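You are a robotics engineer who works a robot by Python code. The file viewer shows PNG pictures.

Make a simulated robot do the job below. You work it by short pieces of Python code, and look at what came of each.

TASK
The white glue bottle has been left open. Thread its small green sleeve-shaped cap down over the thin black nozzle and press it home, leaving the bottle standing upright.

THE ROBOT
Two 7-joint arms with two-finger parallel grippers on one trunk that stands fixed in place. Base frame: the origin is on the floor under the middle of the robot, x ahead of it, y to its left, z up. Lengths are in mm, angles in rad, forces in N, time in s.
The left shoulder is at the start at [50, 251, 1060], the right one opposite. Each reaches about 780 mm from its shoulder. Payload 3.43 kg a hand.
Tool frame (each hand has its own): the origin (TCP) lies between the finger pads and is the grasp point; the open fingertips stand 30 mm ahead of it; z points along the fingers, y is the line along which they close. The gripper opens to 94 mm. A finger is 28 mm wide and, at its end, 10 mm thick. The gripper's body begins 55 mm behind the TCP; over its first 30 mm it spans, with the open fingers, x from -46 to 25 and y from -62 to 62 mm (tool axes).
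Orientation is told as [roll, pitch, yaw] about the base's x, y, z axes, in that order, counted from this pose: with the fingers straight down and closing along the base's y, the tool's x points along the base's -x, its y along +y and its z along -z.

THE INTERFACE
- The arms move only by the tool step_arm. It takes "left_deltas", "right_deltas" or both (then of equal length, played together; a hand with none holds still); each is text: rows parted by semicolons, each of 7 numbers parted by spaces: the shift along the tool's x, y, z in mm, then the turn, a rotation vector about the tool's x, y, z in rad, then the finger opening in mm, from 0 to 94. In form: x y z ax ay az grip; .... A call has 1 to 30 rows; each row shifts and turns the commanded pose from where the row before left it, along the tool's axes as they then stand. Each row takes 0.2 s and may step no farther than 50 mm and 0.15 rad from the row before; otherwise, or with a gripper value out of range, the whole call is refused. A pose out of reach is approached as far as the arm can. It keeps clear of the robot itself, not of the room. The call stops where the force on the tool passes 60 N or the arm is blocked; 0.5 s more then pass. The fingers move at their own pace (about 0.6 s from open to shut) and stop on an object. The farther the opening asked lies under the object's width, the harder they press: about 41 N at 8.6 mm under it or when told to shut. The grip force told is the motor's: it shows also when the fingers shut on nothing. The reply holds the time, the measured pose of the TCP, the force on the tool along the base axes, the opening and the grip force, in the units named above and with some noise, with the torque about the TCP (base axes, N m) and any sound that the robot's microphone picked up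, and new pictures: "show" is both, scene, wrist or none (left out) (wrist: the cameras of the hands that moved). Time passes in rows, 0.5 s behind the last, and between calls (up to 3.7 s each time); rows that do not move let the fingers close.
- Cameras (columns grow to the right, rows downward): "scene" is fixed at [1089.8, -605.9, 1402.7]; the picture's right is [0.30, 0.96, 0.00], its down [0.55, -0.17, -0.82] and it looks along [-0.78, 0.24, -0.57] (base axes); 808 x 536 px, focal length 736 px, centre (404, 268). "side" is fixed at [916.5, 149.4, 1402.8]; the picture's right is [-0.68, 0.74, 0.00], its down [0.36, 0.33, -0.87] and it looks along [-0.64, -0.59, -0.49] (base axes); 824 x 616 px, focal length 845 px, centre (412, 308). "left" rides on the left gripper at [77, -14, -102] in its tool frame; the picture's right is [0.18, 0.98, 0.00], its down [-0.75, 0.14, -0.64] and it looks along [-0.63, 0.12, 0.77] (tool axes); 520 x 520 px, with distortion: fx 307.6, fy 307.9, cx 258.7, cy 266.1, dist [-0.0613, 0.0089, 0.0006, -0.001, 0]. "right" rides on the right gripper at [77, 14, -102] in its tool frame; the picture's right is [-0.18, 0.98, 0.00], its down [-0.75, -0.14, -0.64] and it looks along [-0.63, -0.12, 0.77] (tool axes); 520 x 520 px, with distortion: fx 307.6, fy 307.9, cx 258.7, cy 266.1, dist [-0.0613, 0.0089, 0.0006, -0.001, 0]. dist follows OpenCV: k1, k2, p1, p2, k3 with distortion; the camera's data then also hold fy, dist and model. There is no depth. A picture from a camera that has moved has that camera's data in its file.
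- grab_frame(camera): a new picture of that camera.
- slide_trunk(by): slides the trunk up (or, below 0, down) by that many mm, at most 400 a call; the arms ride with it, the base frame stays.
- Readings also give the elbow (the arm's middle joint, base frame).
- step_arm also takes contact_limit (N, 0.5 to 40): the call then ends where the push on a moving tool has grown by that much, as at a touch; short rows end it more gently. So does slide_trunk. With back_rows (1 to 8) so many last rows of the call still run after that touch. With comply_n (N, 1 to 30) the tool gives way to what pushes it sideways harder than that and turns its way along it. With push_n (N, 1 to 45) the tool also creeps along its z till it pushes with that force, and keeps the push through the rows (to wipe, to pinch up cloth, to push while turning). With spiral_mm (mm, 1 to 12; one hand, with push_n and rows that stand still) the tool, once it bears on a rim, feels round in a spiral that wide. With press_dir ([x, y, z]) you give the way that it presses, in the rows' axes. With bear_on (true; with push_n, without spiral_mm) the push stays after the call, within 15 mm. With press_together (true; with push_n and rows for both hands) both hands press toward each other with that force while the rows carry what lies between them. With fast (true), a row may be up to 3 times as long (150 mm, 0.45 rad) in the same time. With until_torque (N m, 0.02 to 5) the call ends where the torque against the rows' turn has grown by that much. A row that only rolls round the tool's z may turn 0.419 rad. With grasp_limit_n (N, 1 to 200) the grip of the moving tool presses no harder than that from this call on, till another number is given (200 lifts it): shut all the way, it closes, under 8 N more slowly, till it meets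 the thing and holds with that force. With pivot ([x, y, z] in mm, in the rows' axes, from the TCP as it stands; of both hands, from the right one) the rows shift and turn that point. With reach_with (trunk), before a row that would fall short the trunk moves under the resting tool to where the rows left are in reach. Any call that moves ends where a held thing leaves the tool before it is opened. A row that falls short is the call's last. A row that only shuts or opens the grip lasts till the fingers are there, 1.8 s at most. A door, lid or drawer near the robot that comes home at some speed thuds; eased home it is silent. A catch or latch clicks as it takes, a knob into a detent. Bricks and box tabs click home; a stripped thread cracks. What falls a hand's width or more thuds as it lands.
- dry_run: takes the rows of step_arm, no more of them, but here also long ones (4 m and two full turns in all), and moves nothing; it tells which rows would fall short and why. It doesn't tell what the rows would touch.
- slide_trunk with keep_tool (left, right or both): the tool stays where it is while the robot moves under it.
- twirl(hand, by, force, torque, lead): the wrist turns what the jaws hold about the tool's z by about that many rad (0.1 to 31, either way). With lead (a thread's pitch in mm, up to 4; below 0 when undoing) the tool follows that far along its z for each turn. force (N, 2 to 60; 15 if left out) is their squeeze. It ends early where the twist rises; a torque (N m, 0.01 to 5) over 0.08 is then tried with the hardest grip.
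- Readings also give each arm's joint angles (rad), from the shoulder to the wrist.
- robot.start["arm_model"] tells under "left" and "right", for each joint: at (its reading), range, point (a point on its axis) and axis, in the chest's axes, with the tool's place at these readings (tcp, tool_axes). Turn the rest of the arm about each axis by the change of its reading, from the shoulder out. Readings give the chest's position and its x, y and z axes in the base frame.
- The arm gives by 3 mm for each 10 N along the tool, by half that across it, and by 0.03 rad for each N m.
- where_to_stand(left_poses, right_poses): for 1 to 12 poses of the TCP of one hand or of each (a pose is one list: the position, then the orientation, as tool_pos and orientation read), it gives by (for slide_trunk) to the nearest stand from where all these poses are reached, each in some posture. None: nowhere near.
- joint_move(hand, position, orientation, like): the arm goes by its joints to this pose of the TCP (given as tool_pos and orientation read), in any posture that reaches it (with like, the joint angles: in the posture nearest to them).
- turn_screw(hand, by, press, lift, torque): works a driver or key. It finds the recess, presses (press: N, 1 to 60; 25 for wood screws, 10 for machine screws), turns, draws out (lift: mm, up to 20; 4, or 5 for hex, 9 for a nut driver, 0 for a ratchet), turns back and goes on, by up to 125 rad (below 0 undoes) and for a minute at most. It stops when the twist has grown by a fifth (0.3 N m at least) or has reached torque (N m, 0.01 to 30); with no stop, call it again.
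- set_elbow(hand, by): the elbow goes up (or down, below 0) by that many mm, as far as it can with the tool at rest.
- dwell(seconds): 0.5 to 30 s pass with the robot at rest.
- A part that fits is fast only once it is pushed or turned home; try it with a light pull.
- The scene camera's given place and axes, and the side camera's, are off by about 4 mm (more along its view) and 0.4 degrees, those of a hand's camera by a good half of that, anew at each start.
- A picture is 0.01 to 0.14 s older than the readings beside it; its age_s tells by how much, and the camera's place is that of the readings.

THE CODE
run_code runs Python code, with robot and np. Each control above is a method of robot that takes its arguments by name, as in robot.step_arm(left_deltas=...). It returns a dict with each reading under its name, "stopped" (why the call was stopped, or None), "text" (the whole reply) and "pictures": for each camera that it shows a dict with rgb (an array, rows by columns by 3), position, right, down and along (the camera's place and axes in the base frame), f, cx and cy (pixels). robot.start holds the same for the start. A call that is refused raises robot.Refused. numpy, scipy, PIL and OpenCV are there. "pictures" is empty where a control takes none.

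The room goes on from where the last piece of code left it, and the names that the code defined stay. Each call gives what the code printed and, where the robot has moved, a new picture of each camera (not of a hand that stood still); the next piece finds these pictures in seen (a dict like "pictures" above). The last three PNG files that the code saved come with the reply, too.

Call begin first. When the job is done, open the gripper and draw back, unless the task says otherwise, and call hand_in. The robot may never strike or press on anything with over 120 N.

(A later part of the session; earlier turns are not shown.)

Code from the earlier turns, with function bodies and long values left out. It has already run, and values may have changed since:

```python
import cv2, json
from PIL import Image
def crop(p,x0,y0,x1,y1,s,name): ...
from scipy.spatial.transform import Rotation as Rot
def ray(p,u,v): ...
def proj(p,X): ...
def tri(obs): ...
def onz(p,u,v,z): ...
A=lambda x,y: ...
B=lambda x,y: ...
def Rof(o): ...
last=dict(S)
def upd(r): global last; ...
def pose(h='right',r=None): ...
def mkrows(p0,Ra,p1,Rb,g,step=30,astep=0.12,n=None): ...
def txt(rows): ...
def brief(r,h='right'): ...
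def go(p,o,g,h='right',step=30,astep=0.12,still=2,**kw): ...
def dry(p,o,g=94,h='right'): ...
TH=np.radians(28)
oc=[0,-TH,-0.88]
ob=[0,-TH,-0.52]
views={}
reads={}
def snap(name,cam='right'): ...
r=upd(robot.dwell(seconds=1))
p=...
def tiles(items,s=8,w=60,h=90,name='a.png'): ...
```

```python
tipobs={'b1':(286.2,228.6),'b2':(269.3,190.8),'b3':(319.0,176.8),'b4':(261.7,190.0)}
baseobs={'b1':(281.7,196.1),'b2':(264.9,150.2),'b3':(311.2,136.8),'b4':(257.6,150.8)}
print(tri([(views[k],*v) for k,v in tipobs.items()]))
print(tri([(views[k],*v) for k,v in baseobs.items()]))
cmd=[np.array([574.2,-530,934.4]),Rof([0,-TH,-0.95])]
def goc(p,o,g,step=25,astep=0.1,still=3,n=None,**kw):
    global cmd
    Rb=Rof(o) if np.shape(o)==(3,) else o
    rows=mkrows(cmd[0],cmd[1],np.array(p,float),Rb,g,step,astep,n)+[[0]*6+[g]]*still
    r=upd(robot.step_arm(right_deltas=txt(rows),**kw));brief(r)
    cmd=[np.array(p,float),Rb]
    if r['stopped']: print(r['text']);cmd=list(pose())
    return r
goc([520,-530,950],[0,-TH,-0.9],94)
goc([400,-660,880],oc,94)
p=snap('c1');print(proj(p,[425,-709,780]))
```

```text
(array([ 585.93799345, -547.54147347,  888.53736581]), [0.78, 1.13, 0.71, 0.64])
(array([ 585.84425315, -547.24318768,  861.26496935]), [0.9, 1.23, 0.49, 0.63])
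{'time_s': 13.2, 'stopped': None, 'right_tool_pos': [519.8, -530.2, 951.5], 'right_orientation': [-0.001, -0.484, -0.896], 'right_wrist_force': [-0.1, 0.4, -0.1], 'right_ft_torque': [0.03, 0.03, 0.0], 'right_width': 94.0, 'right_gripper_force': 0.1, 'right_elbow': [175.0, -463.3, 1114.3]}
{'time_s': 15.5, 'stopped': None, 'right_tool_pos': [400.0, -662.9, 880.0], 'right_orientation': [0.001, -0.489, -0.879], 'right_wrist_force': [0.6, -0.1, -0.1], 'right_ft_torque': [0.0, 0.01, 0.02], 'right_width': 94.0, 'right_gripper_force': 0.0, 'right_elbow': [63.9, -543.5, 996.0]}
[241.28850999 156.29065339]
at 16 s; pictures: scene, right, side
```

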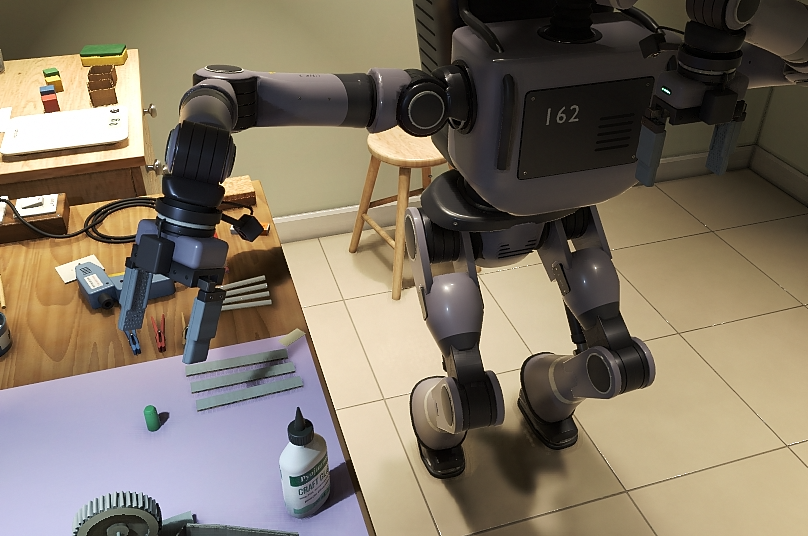

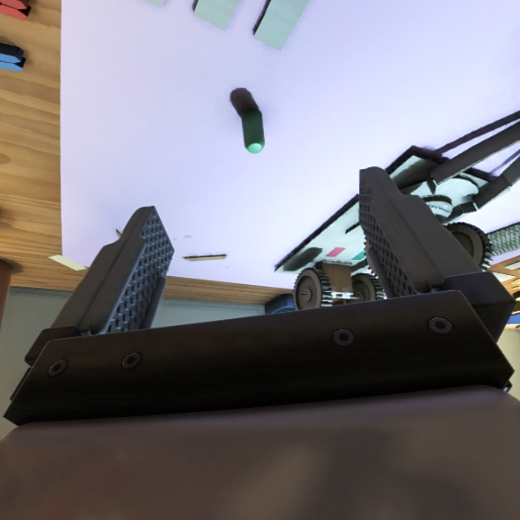

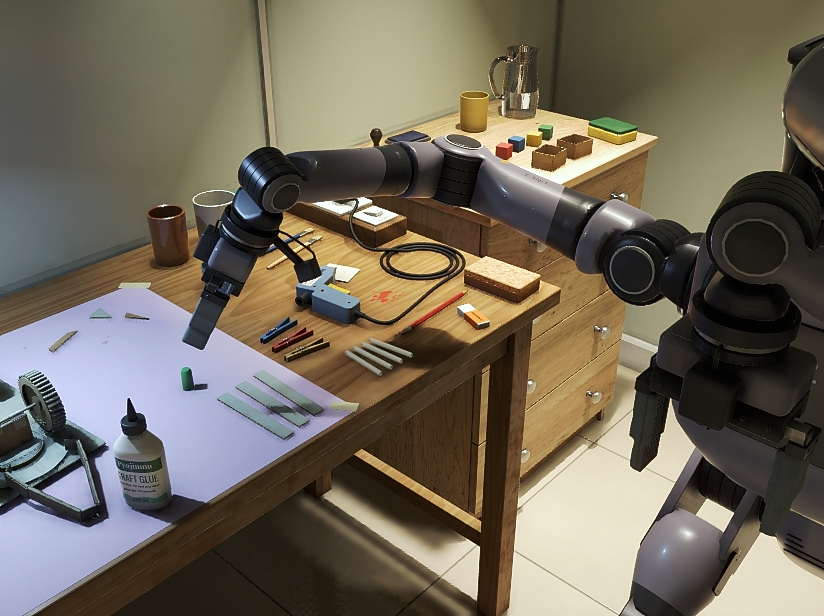

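```python
goc([405,-675,835],oc,0,still=6);p=snap('c2')
goc([395,-705,835],[0,-TH,-0.55],50,still=4);p=snap('c3')
goc([435,-680,835],[0,-TH,-1.25],50,still=4);p=snap('c4')
Image.fromarray(np.vstack([np.hstack([views['c1']['rgb'],views['c2']['rgb']]),np.hstack([views['c3']['rgb'],views['c4']['rgb']])])).save('a.png')
print(last['right_joint angles'])
```

```text
{'time_s': 17.2, 'stopped': None, 'right_tool_pos': [405.8, -676.0, 834.8], 'right_orientation': [-0.008, -0.487, -0.874], 'right_wrist_force': [0.1, -0.2, -0.1], 'right_ft_torque': [0.01, -0.04, 0.0], 'right_width': 0.0, 'right_gripper_force': 32.1, 'right_elbow': [69.6, -546.4, 976.8]}
{'time_s': 18.9, 'stopped': None, 'right_tool_pos': [394.6, -704.2, 835.5], 'right_orientation': [-0.004, -0.482, -0.548], 'right_wrist_force': [-0.2, 0.1, -0.2], 'right_ft_torque': [0.0, 0.02, 0.01], 'right_width': 50.4, 'right_gripper_force': 0.0, 'right_elbow': [51.3, -546.7, 988.5]}
{'time_s': 21.2, 'stopped': None, 'right_tool_pos': [435.3, -678.2, 836.3], 'right_orientation': [-0.001, -0.484, -1.251], 'right_wrist_force': [-0.1, -0.3, 1.0], 'right_ft_torque': [-0.03, 0.02, 0.02], 'right_width': 50.4, 'right_gripper_force': 0.1, 'right_elbow': [152.8, -523.3, 892.6]}
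[0.862, 1.182, -0.314, 1.248, 0.684, -1.744, 0.916]
at 21 s; pictures: scene, right, side, a.png
```

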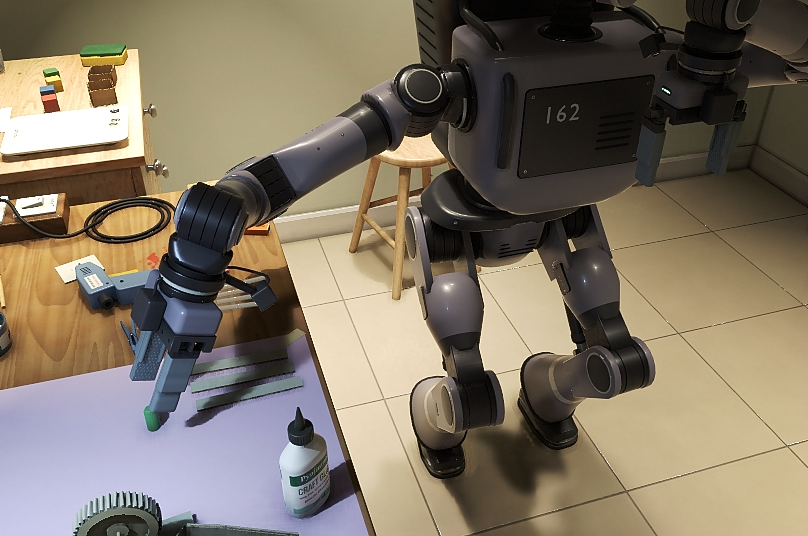

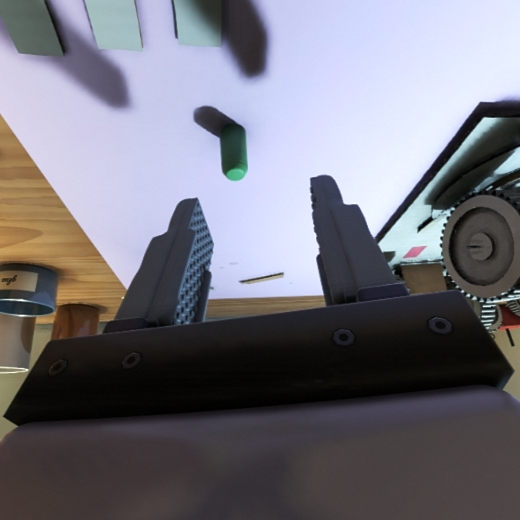

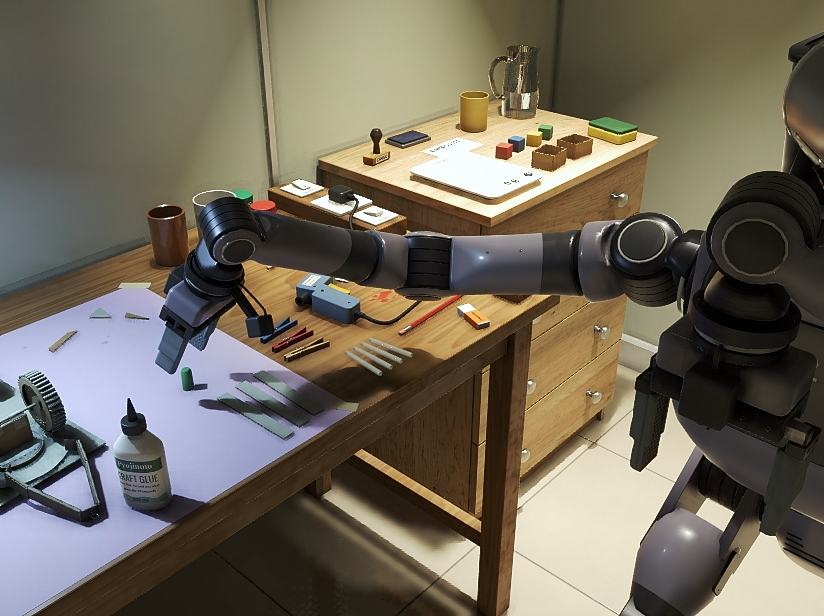

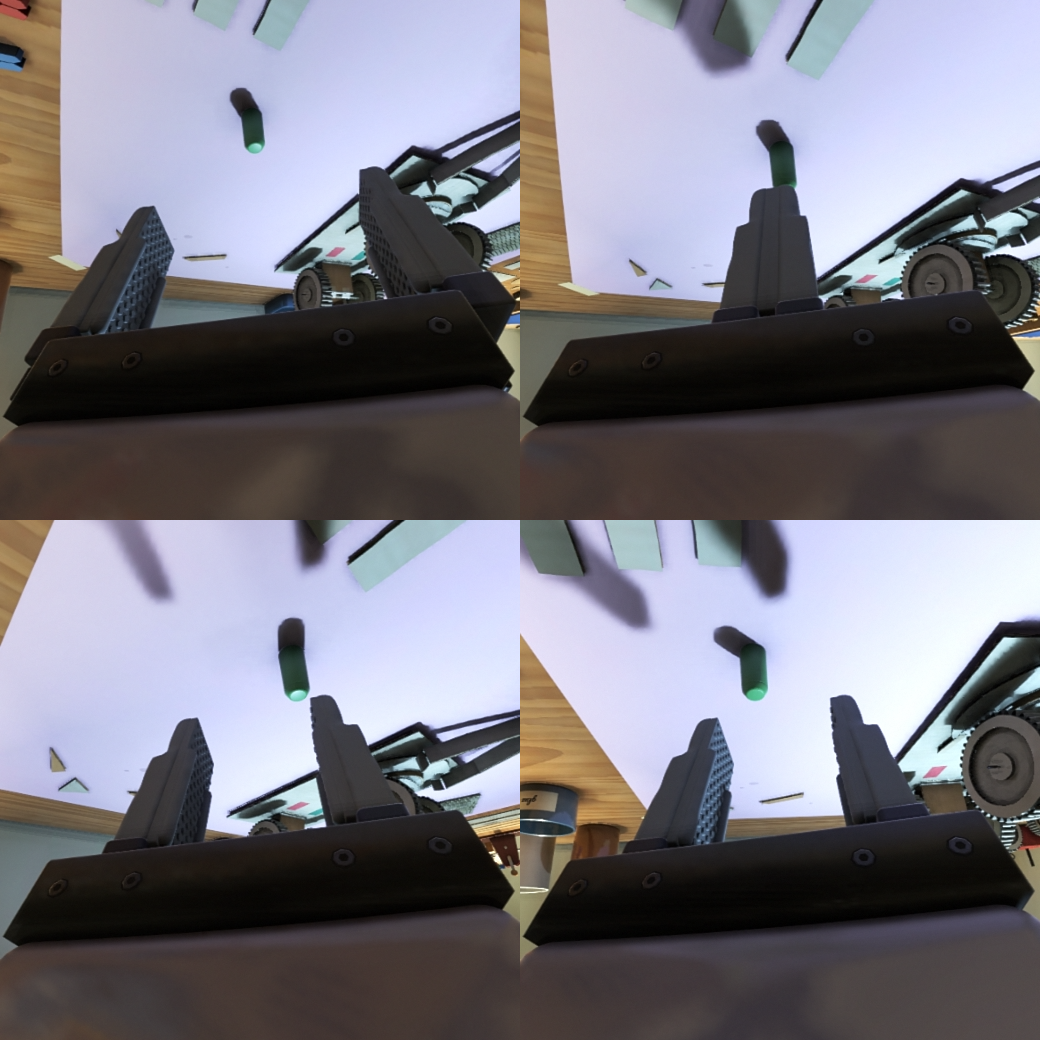

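```python
goc([405,-675,840],oc,50,still=2)
r=upd(robot.set_elbow(hand='right',by=90));brief(r);print(r['right_joint angles'])
p=snap('c5')
tiles([(views['c1'],(253,130)),(views['c3'],(293,152)),(views['c4'],(234,152))],s=10,w=44,h=76)
tiles([(views['c2'],(255,190))],s=10,w=90,h=80,name='b.png')
def T2B(name,q):
    p=views[name]
    Rc_t=np.array([[-0.1843,0.9829,0],[-0.7534,-0.1413,-0.6422],[-0.6312,-0.1184,0.7665]])
    Rc=np.array([p['right'],p['down'],p['along']])
    return p['position']+Rc.T@Rc_t@(np.array(q)-np.array([77,14,-102]))
p0,Ra=pose()
p=views['c5']
print('cam in tool',Ra.T@(p['position']-p0),Ra.T@p['right'],Ra.T@p['down'],Ra.T@p['along'])
for q in ([14,0,30],[14,10,30],[14,-10,30],[14,47,30],[14,-47,30],[-14,-47,30]):
    print(q,proj(p,p0+Ra@np.array(q)))
```

```text
{'time_s': 22.7, 'stopped': None, 'right_tool_pos': [404.0, -675.2, 841.3], 'right_orientation': [-0.002, -0.483, -0.879], 'right_wrist_force': [0.2, 0.7, 1.6], 'right_ft_torque': [0.02, -0.02, -0.02], 'right_width': 50.4, 'right_gripper_force': 0.1, 'right_elbow': [71.8, -547.2, 947.0]}
{'time_s': 25.8, 'stopped': None, 'right_tool_pos': [404.2, -675.5, 841.3], 'right_orientation': [0.0, -0.484, -0.879], 'right_wrist_force': [0.3, -0.1, -0.1], 'right_ft_torque': [0.0, 0.0, 0.02], 'right_width': 50.4, 'right_gripper_force': 0.1, 'right_elbow': [71.2, -548.6, 954.5]}
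[0.351, 1.56, -0.154, 1.431, 1.21, -1.403, 0.733]
origin 231 92
origin 271 114
origin 212 114
origin 210 150
cam in tool [  76.56306623   12.01777642 -101.14390708] [-1.83715388e-01  9.83036415e-01 -9.18409645e-04] [-0.75318272 -0.14139817 -0.64241358] [-0.63170765 -0.11736657  0.7663735 ]
[14, 0, 30] [257.7264996  189.30393291]
[14, 10, 30] [279.16837194 185.63666784]
[14, -10, 30] [236.61406256 192.96202614]
[14, 47, 30] [360.80321605 172.11438931]
[14, -47, 30] [161.80117162 206.30036983]
[-14, -47, 30] [181.42121686 251.77605975]
at 26 s; pictures: scene, right, side, a.png, b.png
```

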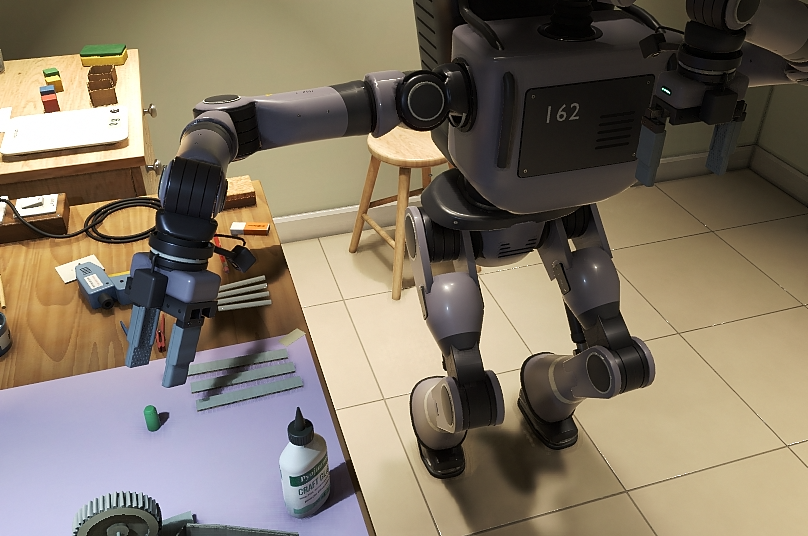

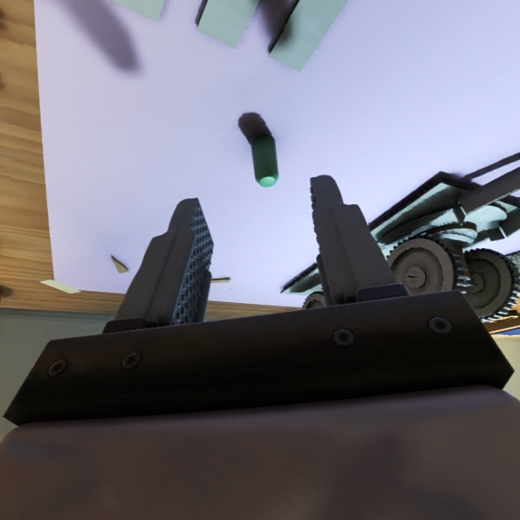

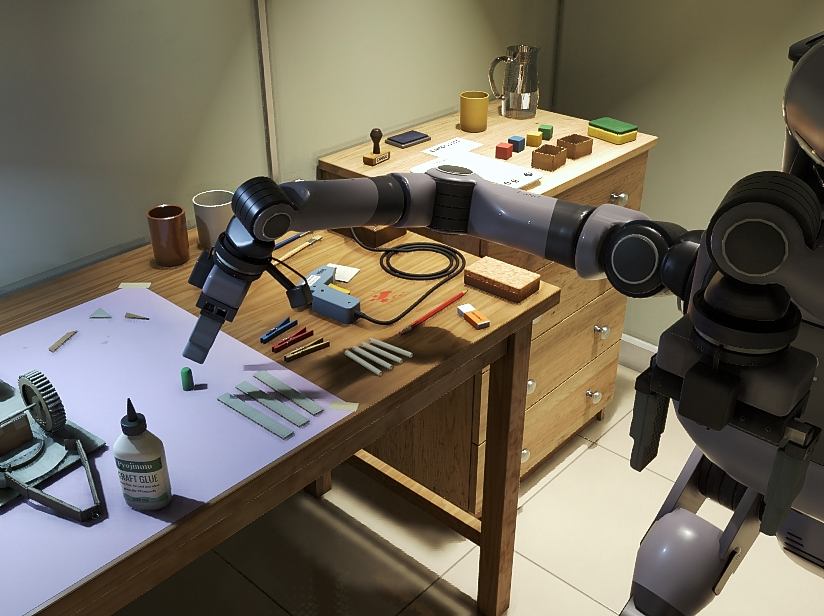

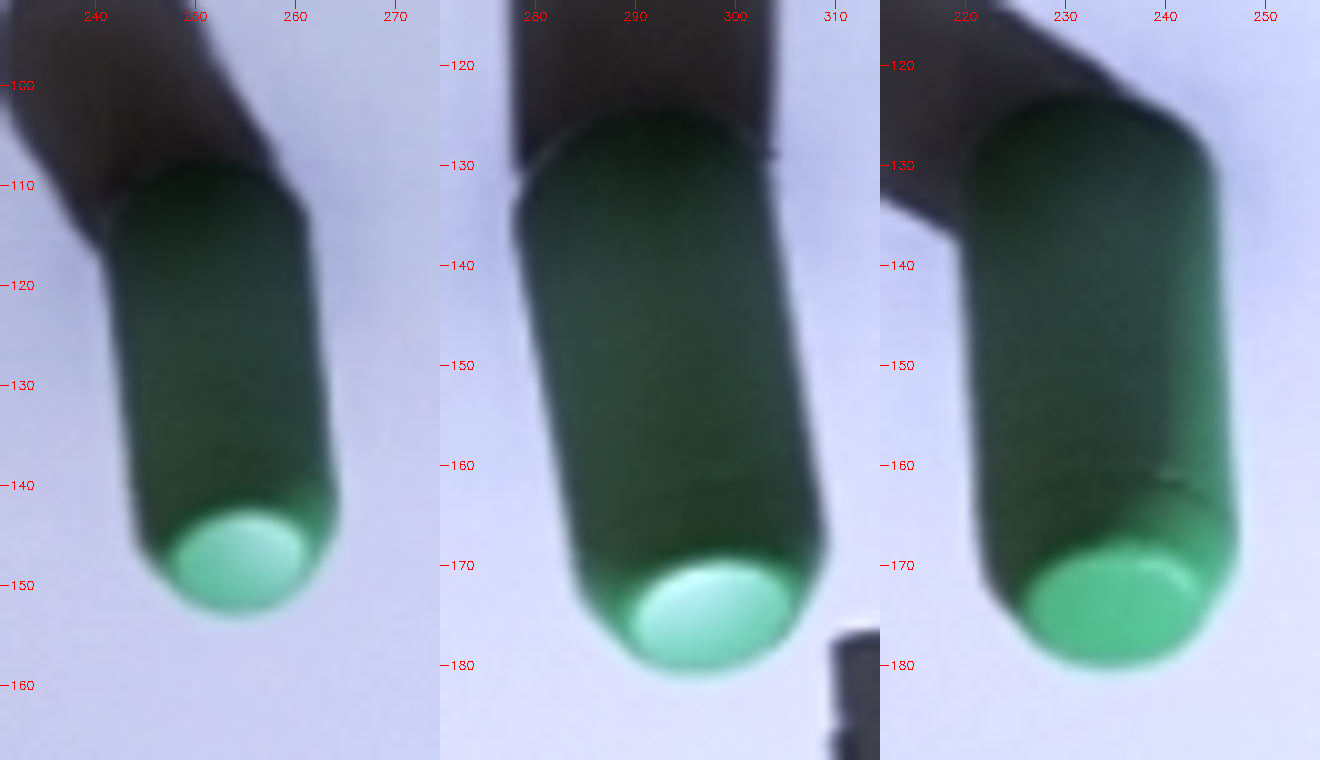

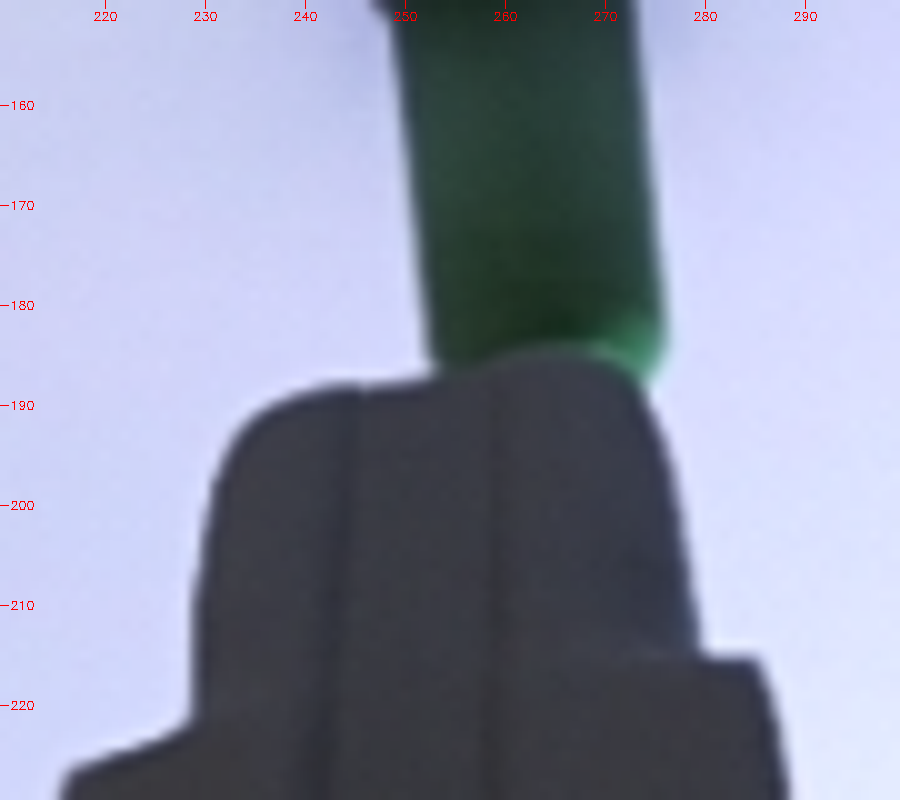

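```python
capobs={'c1':(254.3,147.6),'c3':(297.4,175.0),'c4':(234.7,174.1)}
capb={'c1':(251.2,115.0),'c3':(290.8,133.2),'c4':(232.3,131.5)}
Xc,e=tri([(views[k],*v) for k,v in capobs.items()]);print(Xc,e)
Xb,e=tri([(views[k],*v) for k,v in capb.items()]);print(Xb,e)
for k in ('c1','c3','c4','c5'):
    p=views[k];print(k,(Xc-p['position'])@p['along'],proj(p,Xc))
tiles([(views['c5'],(264,160))],s=10,w=44,h=76)
r=upd(robot.dwell(seconds=0.5));brief(r);print(cmd[0])
```

```text
[ 430.16923002 -701.06896658  776.9482769 ] [1.04, 1.04, 1.07]
[ 430.34812893 -700.84401218  745.05887226] [1.18, 1.1, 1.1]
c1 212.22593637558668 [252.80976053 147.77139875]
c3 172.82047753302086 [298.05750953 176.71585693]
c4 168.7287403836931 [235.08416615 172.15755249]
c5 184.7967289747343 [268.79424322 180.02162214]
origin 242 122
{'time_s': 26.3, 'stopped': None, 'right_tool_pos': [404.2, -675.5, 841.3], 'right_orientation': [0.0, -0.484, -0.879], 'right_wrist_force': [-0.3, -0.4, 0.2], 'right_ft_torque': [0.0, -0.03, 0.02], 'right_width': 50.4, 'right_gripper_force': 0.1, 'right_elbow': [71.2, -548.6, 954.5]}
[ 405. -675.  840.]
at 26 s; pictures: scene, side, a.png
```

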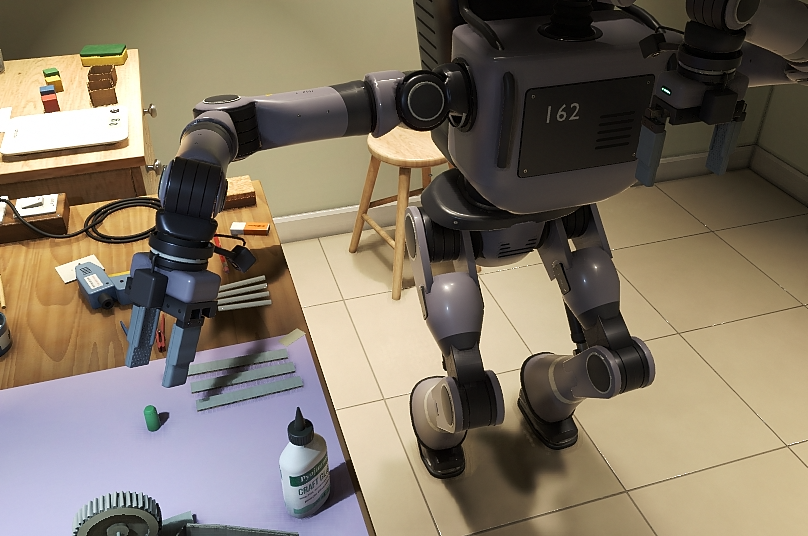

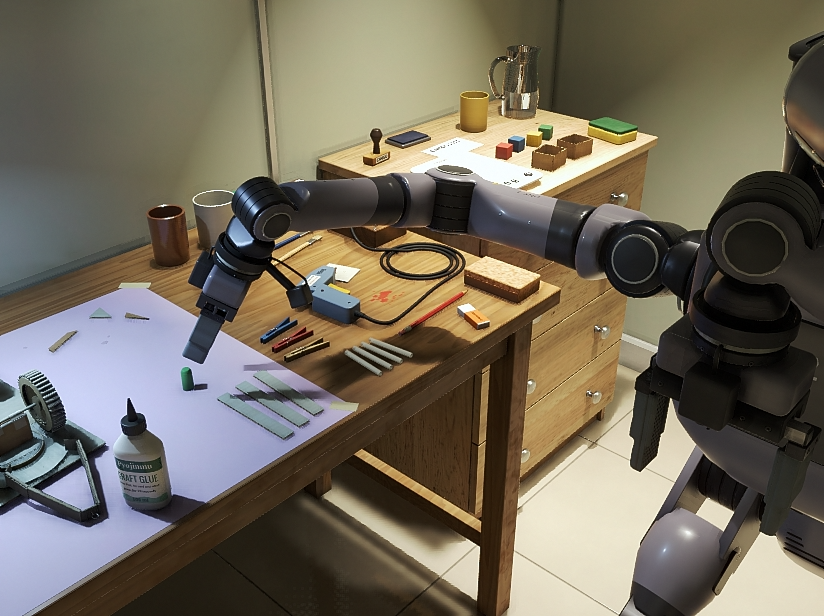

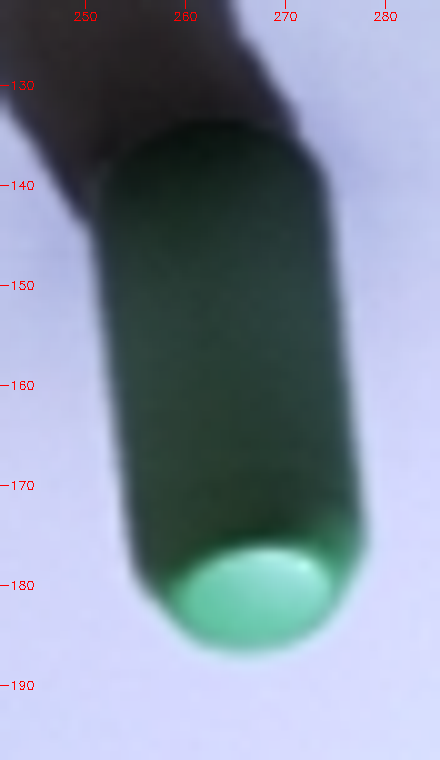

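```python
capobs['c5']=(266.7,181.3)
Xc,e=tri([(views[k],*v) for k,v in capobs.items()]);print(Xc,e)
Rg=Rof(oc)
Pg=Xc+np.array([0,0,0.5])-Rg@np.array([-4,0,15.])
print(Pg)
goc(Pg-Rg@np.array([0,0,25.]),oc,40,step=10,still=4,contact_limit=6)
p=snap('c6');p0,Ra=pose()
print('cam in tool',Ra.T@(p['position']-p0));print(proj(p,Xc))
tiles([(p,(255,195))],s=8,w=140,h=120)
```

```text
[ 429.90049587 -701.31042113  777.11396959] [1.41, 1.08, 0.77, 1.09]
[ 423.16334645 -693.16073319  788.98029723]
{'time_s': 28.6, 'stopped': None, 'right_tool_pos': [414.7, -685.6, 811.0], 'right_orientation': [0.0, -0.483, -0.877], 'right_wrist_force': [0.0, -0.4, 0.4], 'right_ft_torque': [0.0, -0.02, -0.03], 'right_width': 40.6, 'right_gripper_force': 0.1, 'right_elbow': [87.0, -544.4, 923.7]}
cam in tool [  75.76220467   14.59049353 -102.73969945]
[262.78991943 208.66590017]
origin 185 135
at 29 s; pictures: scene, right, side, a.png
```

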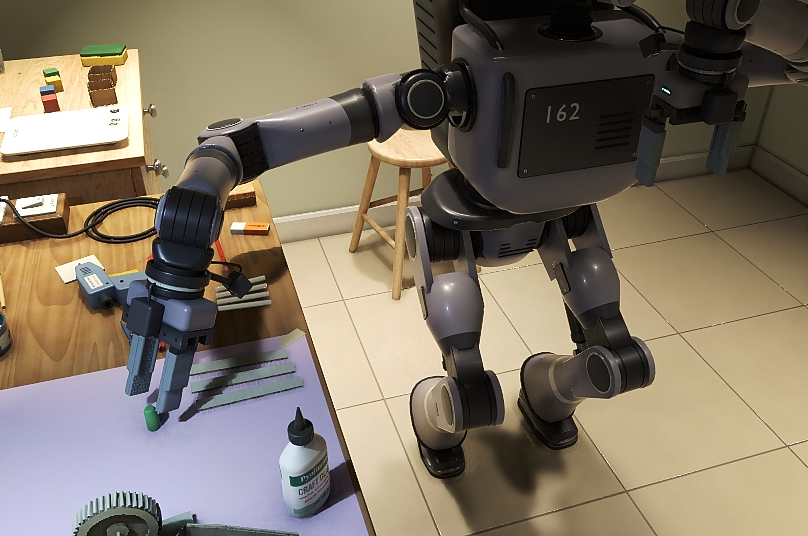

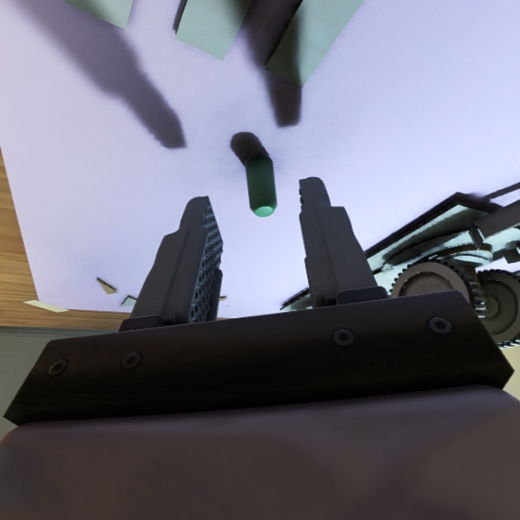

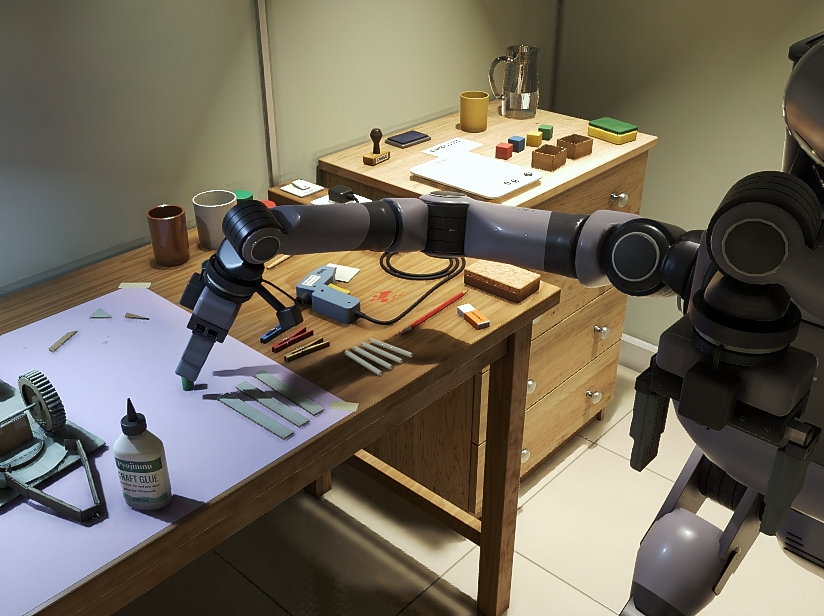

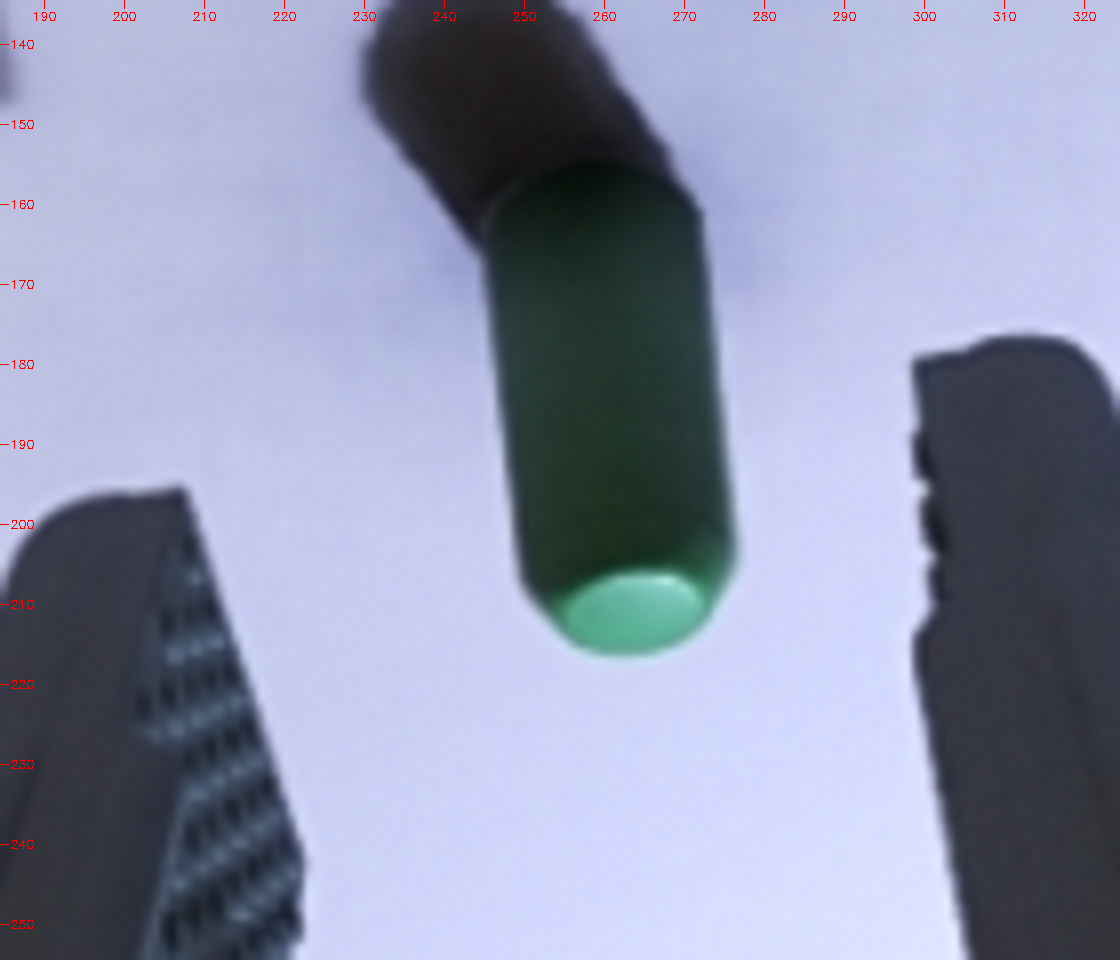

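```python
p=views['c6']
tc={'position':np.array([76.5,14.2,-101.6]),'right':np.array([-0.1843,0.9829,0]),'down':np.array([-0.7532,-0.1413,-0.6424]),'along':np.array([-0.6314,-0.1184,0.7664]),'f':p['f'],'fy':p['fy'],'cx':p['cx'],'cy':p['cy'],'dist':p['dist']}
for q,ob_ in (([14,-20.3,30],(207.5,195.4)),([14,20.3,30],(298.7,179.3)),([-14,-20.3,30],(222.6,242))):
    print(q,proj(tc,q),ob_,onz(tc,*ob_,30))
print('cap top in tool',onz(tc,263.6,211.2,40),onz(tc,263.6,211.2,42))
print('cap bot in tool',onz(tc,258.4,162.8,67))
capobs['c6']=(263.6,211.2)
print(tri([(views[k],*v) for k,v in capobs.items()]))
tiles([(views['c1'],(160,230)),(views['c1'],(365,200))],s=10,w=50,h=80)
```

```text
[14, -20.3, 30] [211.1959088  196.93897438] (207.5, 195.4) [ 15.09884702 -21.78576806  30.        ]
[14, 20.3, 30] [297.02926864 182.09787069] (298.7, 179.3) [15.2206121  21.19837367 30.        ]
[-14, -20.3, 30] [226.02314232 244.27564525] (222.6, 242) [-12.23677588 -21.69676716  30.        ]
cap top in tool [-3.80190465  1.75899686 40.        ] [-4.93611235  1.58327648 42.        ]
cap bot in tool [11.93751109  1.94546016 67.        ]
(array([ 429.7923251 , -701.0506775 ,  777.69333785]), [1.39, 1.39, 0.51, 1.07, 1.04])
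origin 135 190
origin 340 160
at 29 s; pictures: a.png
```

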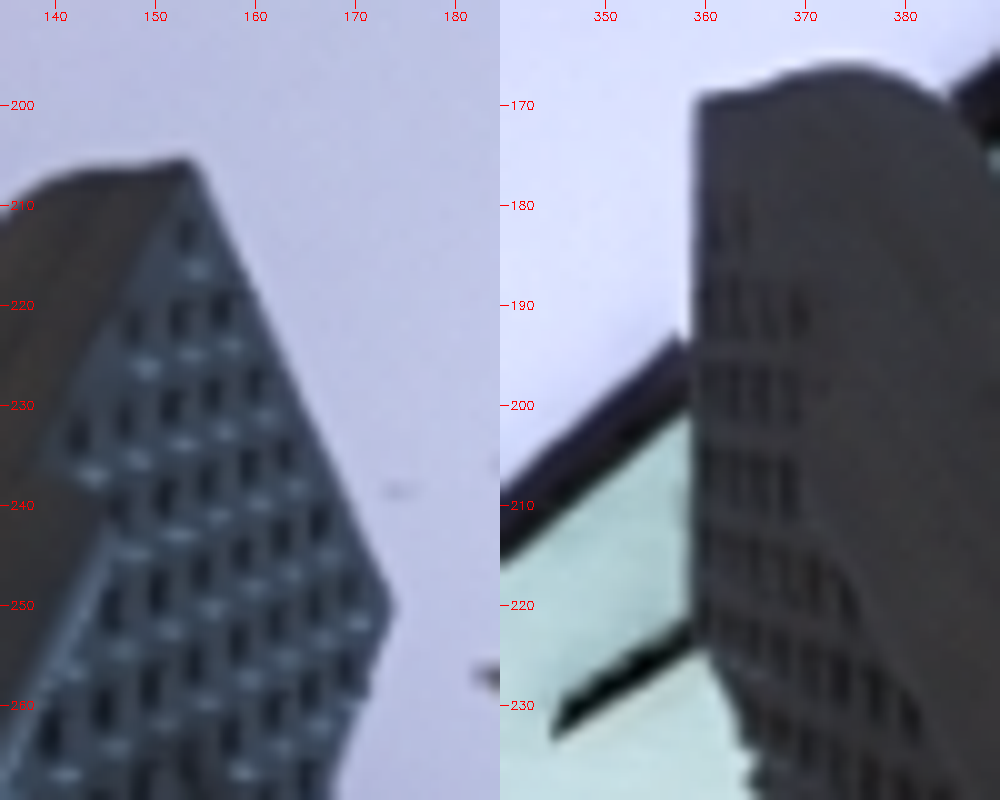

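```python
goc(Pg+Rg@np.array([0,1.0,0]),oc,40,step=8,still=4,contact_limit=5)
p=snap('c7');p0,Ra=pose()
print('cam in tool',Ra.T@(p['position']-p0));print(proj(p,Xc),cmd[0])
tiles([(p,(255,215))],s=8,w=140,h=120)
```

```text
{'time_s': 30.6, 'stopped': None, 'right_tool_pos': [422.7, -694.2, 789.2], 'right_orientation': [0.0, -0.483, -0.877], 'right_wrist_force': [1.0, 0.8, 0.1], 'right_ft_torque': [-0.02, 0.0, 0.03], 'right_width': 40.6, 'right_gripper_force': 0.2, 'right_elbow': [95.4, -541.4, 903.3]}
cam in tool [  76.50276693   14.15507185 -101.54723331]
[263.17359475 236.93731253] [ 423.93408532 -692.52358204  788.98029723]
origin 185 155
at 31 s; pictures: scene, right, side, a.png
```

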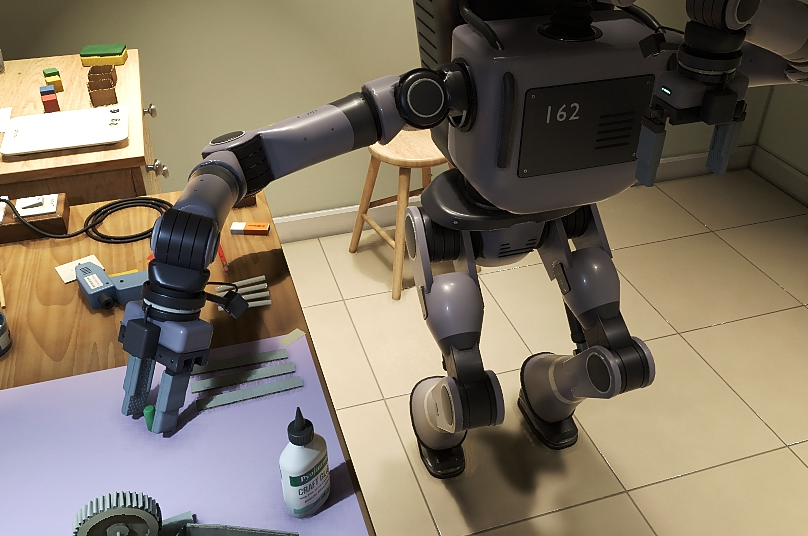

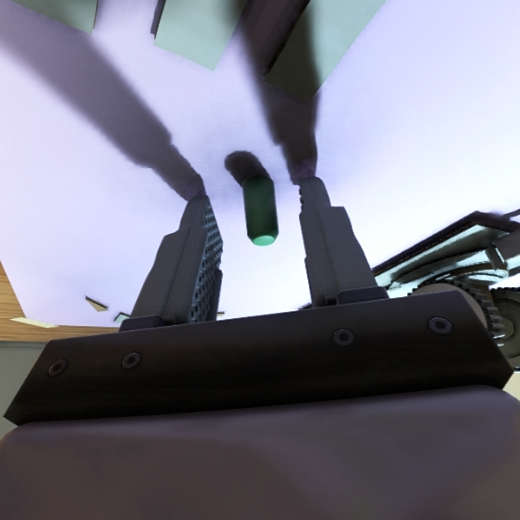

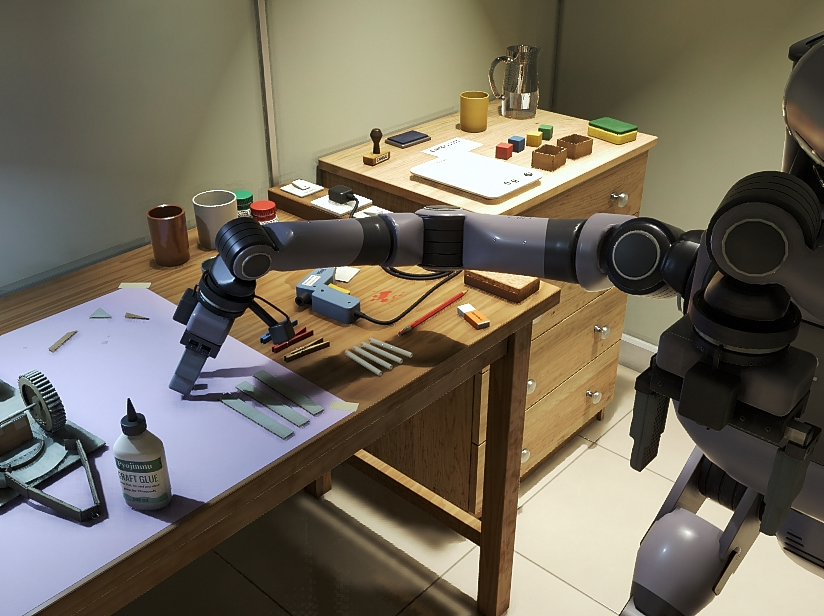

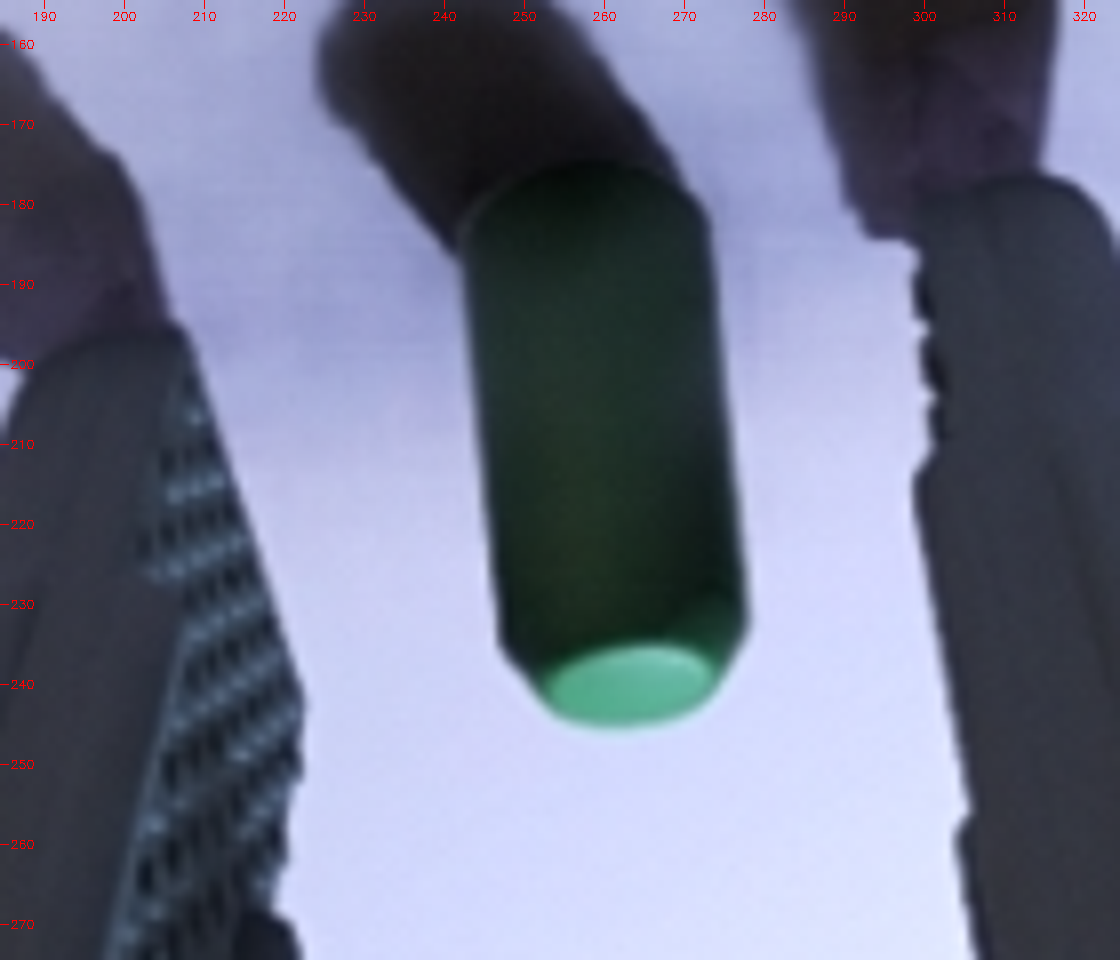

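```python
capobs['c7']=(263.3,240.0)
for z in (13,15,17): print(onz(tc,263.3,240.0,z))
from scipy.optimize import least_squares
def adj(p,x):
    Rc=np.array([p['right'],p['down'],p['along']]).T
    q=dict(p);q['position']=np.array(p['position'])+Rc@x[:3]
    R2=Rc@Rot.from_rotvec(x[3:6]).as_matrix()
    q['right'],q['down'],q['along']=R2.T
    return q
fing=[([1,-20.3,0],(207.5,195.4)),([1,20.3,0],(298.7,179.3)),([-1,-20.3,0],(222.6,242)),([1,-47,0],(153.6,205.1)),([-1,-47,0],(173.8,250.2)),([1,47,0],(359.2,169.3)),([-1,47,0],(359.0,223.5))]
def res(x):
    out=list(x[:3]/1.6)+list(x[3:6]/0.0045)
    for obs,X in ((tipobs,x[6:9]),(capobs,x[9:12])):
        for k,v in obs.items(): out+=list((proj(adj(views[k],x),X)-v)/1.5)
    t=adj(tc,x)
    for q,v in fing:
        out+=list((proj(t,[q[0]*x[12],q[1]+np.sign(q[1])*x[13],x[14]])-v)/0.7)
    out+=[(x[12]-14)/0.7,x[13]/1.5,(x[14]-30)/1.0]
    return np.array(out)
s=least_squares(res,np.r_[np.zeros(6),586,-547.5,888.5,Xc,14,0,30]);np.set_printoptions(precision=4,suppress=True)
print(s.x);print(s.fun)
HE=s.x[:6].copy();tc2=adj(tc,HE)
p0,Ra=pose();print('cap top in tool',Ra.T@(s.x[9:12]-p0))
for z in (13,15,17): print(onz(tc2,263.3,240.0,z))
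```

```text
[-3.11250772  1.39825717 13.        ]
[-4.50190576  1.17484107 15.        ]
[-5.8913038   0.95142496 17.        ]
[   0.5082    0.5067    1.8581   -0.0023   -0.0001   -0.0024  586.5636
 -547.7433  889.6903  430.2    -701.4055  779.3138   13.8951    1.0941
   29.5444]
[ 0.3176  0.3167  1.1613 -0.5089 -0.0214 -0.5388  0.7894 -0.1396 -1.3824
  0.5159  0.4011 -0.8991  0.8061  0.3857 -1.2577  0.3726  0.3571  1.9305
 -0.2292 -0.5696  1.1502 -0.1193 -0.5271 -0.7226 -0.129  -0.513  -0.2098
 -0.3282  0.7359  0.2038 -0.0151  1.3226  0.0878 -0.4484  0.4094  0.3147
  0.0865  0.509  -1.0368 -1.4687 -0.1499  0.7294 -0.4556]
cap top in tool [-4.5619  1.1585 13.5556]
[-4.3673  1.6208 13.    ]
[-5.7632  1.3954 15.    ]
[-7.1591  1.1701 17.    ]
at 31 s; pictures: none, as the robot has not moved
```

```python
goc(cmd[0]+Rg@np.array([0,1.6,0]),oc,24,still=4)
p=snap('c8')
tiles([(p,(255,215))],s=8,w=100,h=120)
```

```text
{'time_s': 31.7, 'stopped': None, 'right_tool_pos': [424.7, -692.1, 789.0], 'right_orientation': [0.0, -0.483, -0.877], 'right_wrist_force': [-0.2, 0.3, 0.0], 'right_ft_torque': [0.0, 0.01, 0.0], 'right_width': 23.6, 'right_gripper_force': 0.1, 'right_elbow': [99.7, -542.4, 902.8]}
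origin 205 155
at 32 s; pictures: scene, right, side, a.png
```

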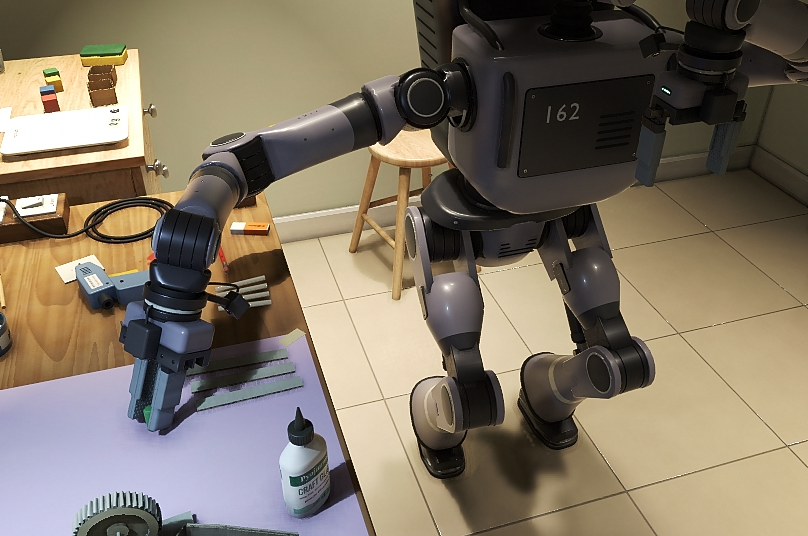

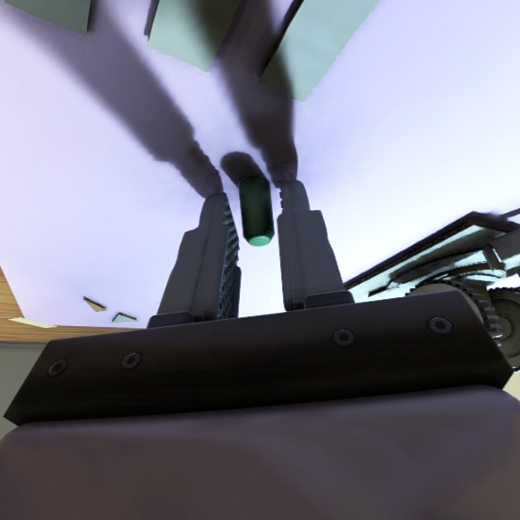

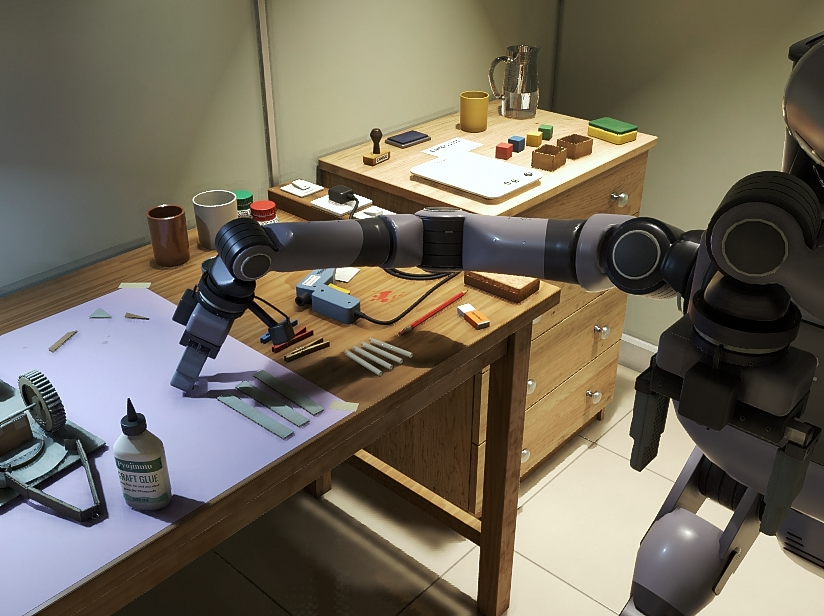

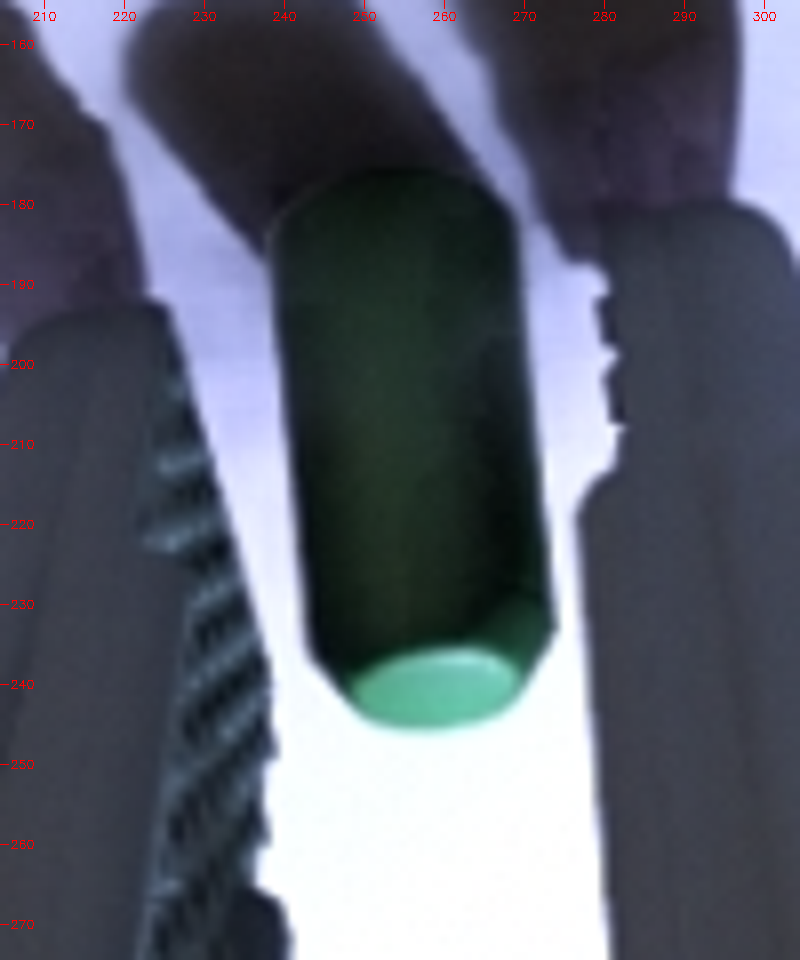

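```python
def onx(p,u,v,x):
    o,d=ray(p,u,v);return o+d*(x-o[0])/d[0]
for uv in [(279.5,180),(282,213),(276.5,219),(281,275),(222,223),(227.5,226)]: print(uv,onx(tc2,*uv,14))
goc(cmd[0],oc,0,still=8,grasp_limit_n=7)
p=snap('c9')
goc(cmd[0],oc,0,still=5,grasp_limit_n=30)
p2=snap('c10')
tiles([(p,(255,215)),(p2,(255,215))],s=8,w=80,h=120)
```

```text
(279.5, 180) [14.     12.6016 32.1722]
(282, 213) [14.     12.0371  2.6749]
(276.5, 219) [14.      9.7405 -1.0281]
(281, 275) [ 14.       9.7169 -32.5163]
(222, 223) [ 14.     -11.6855   2.3787]
(227.5, 226) [14.     -9.2279 -0.4866]
{'time_s': 34.7, 'stopped': None, 'right_tool_pos': [424.7, -692.1, 789.0], 'right_orientation': [0.0, -0.483, -0.877], 'right_wrist_force': [-0.5, 0.6, 0.1], 'right_ft_torque': [0.0, 0.0, 0.02], 'right_width': 16.5, 'right_gripper_force': 9.3, 'right_elbow': [99.7, -542.4, 902.8]}
{'time_s': 36.0, 'stopped': None, 'right_tool_pos': [424.7, -692.1, 789.0], 'right_orientation': [0.0, -0.483, -0.877], 'right_wrist_force': [0.5, 0.1, -0.3], 'right_ft_torque': [0.01, 0.02, 0.01], 'right_width': 15.7, 'right_gripper_force': 22.3, 'right_elbow': [99.7, -542.4, 902.8]}
origin 215 155
origin 215 155
at 36 s; pictures: scene, right, side, a.png
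```

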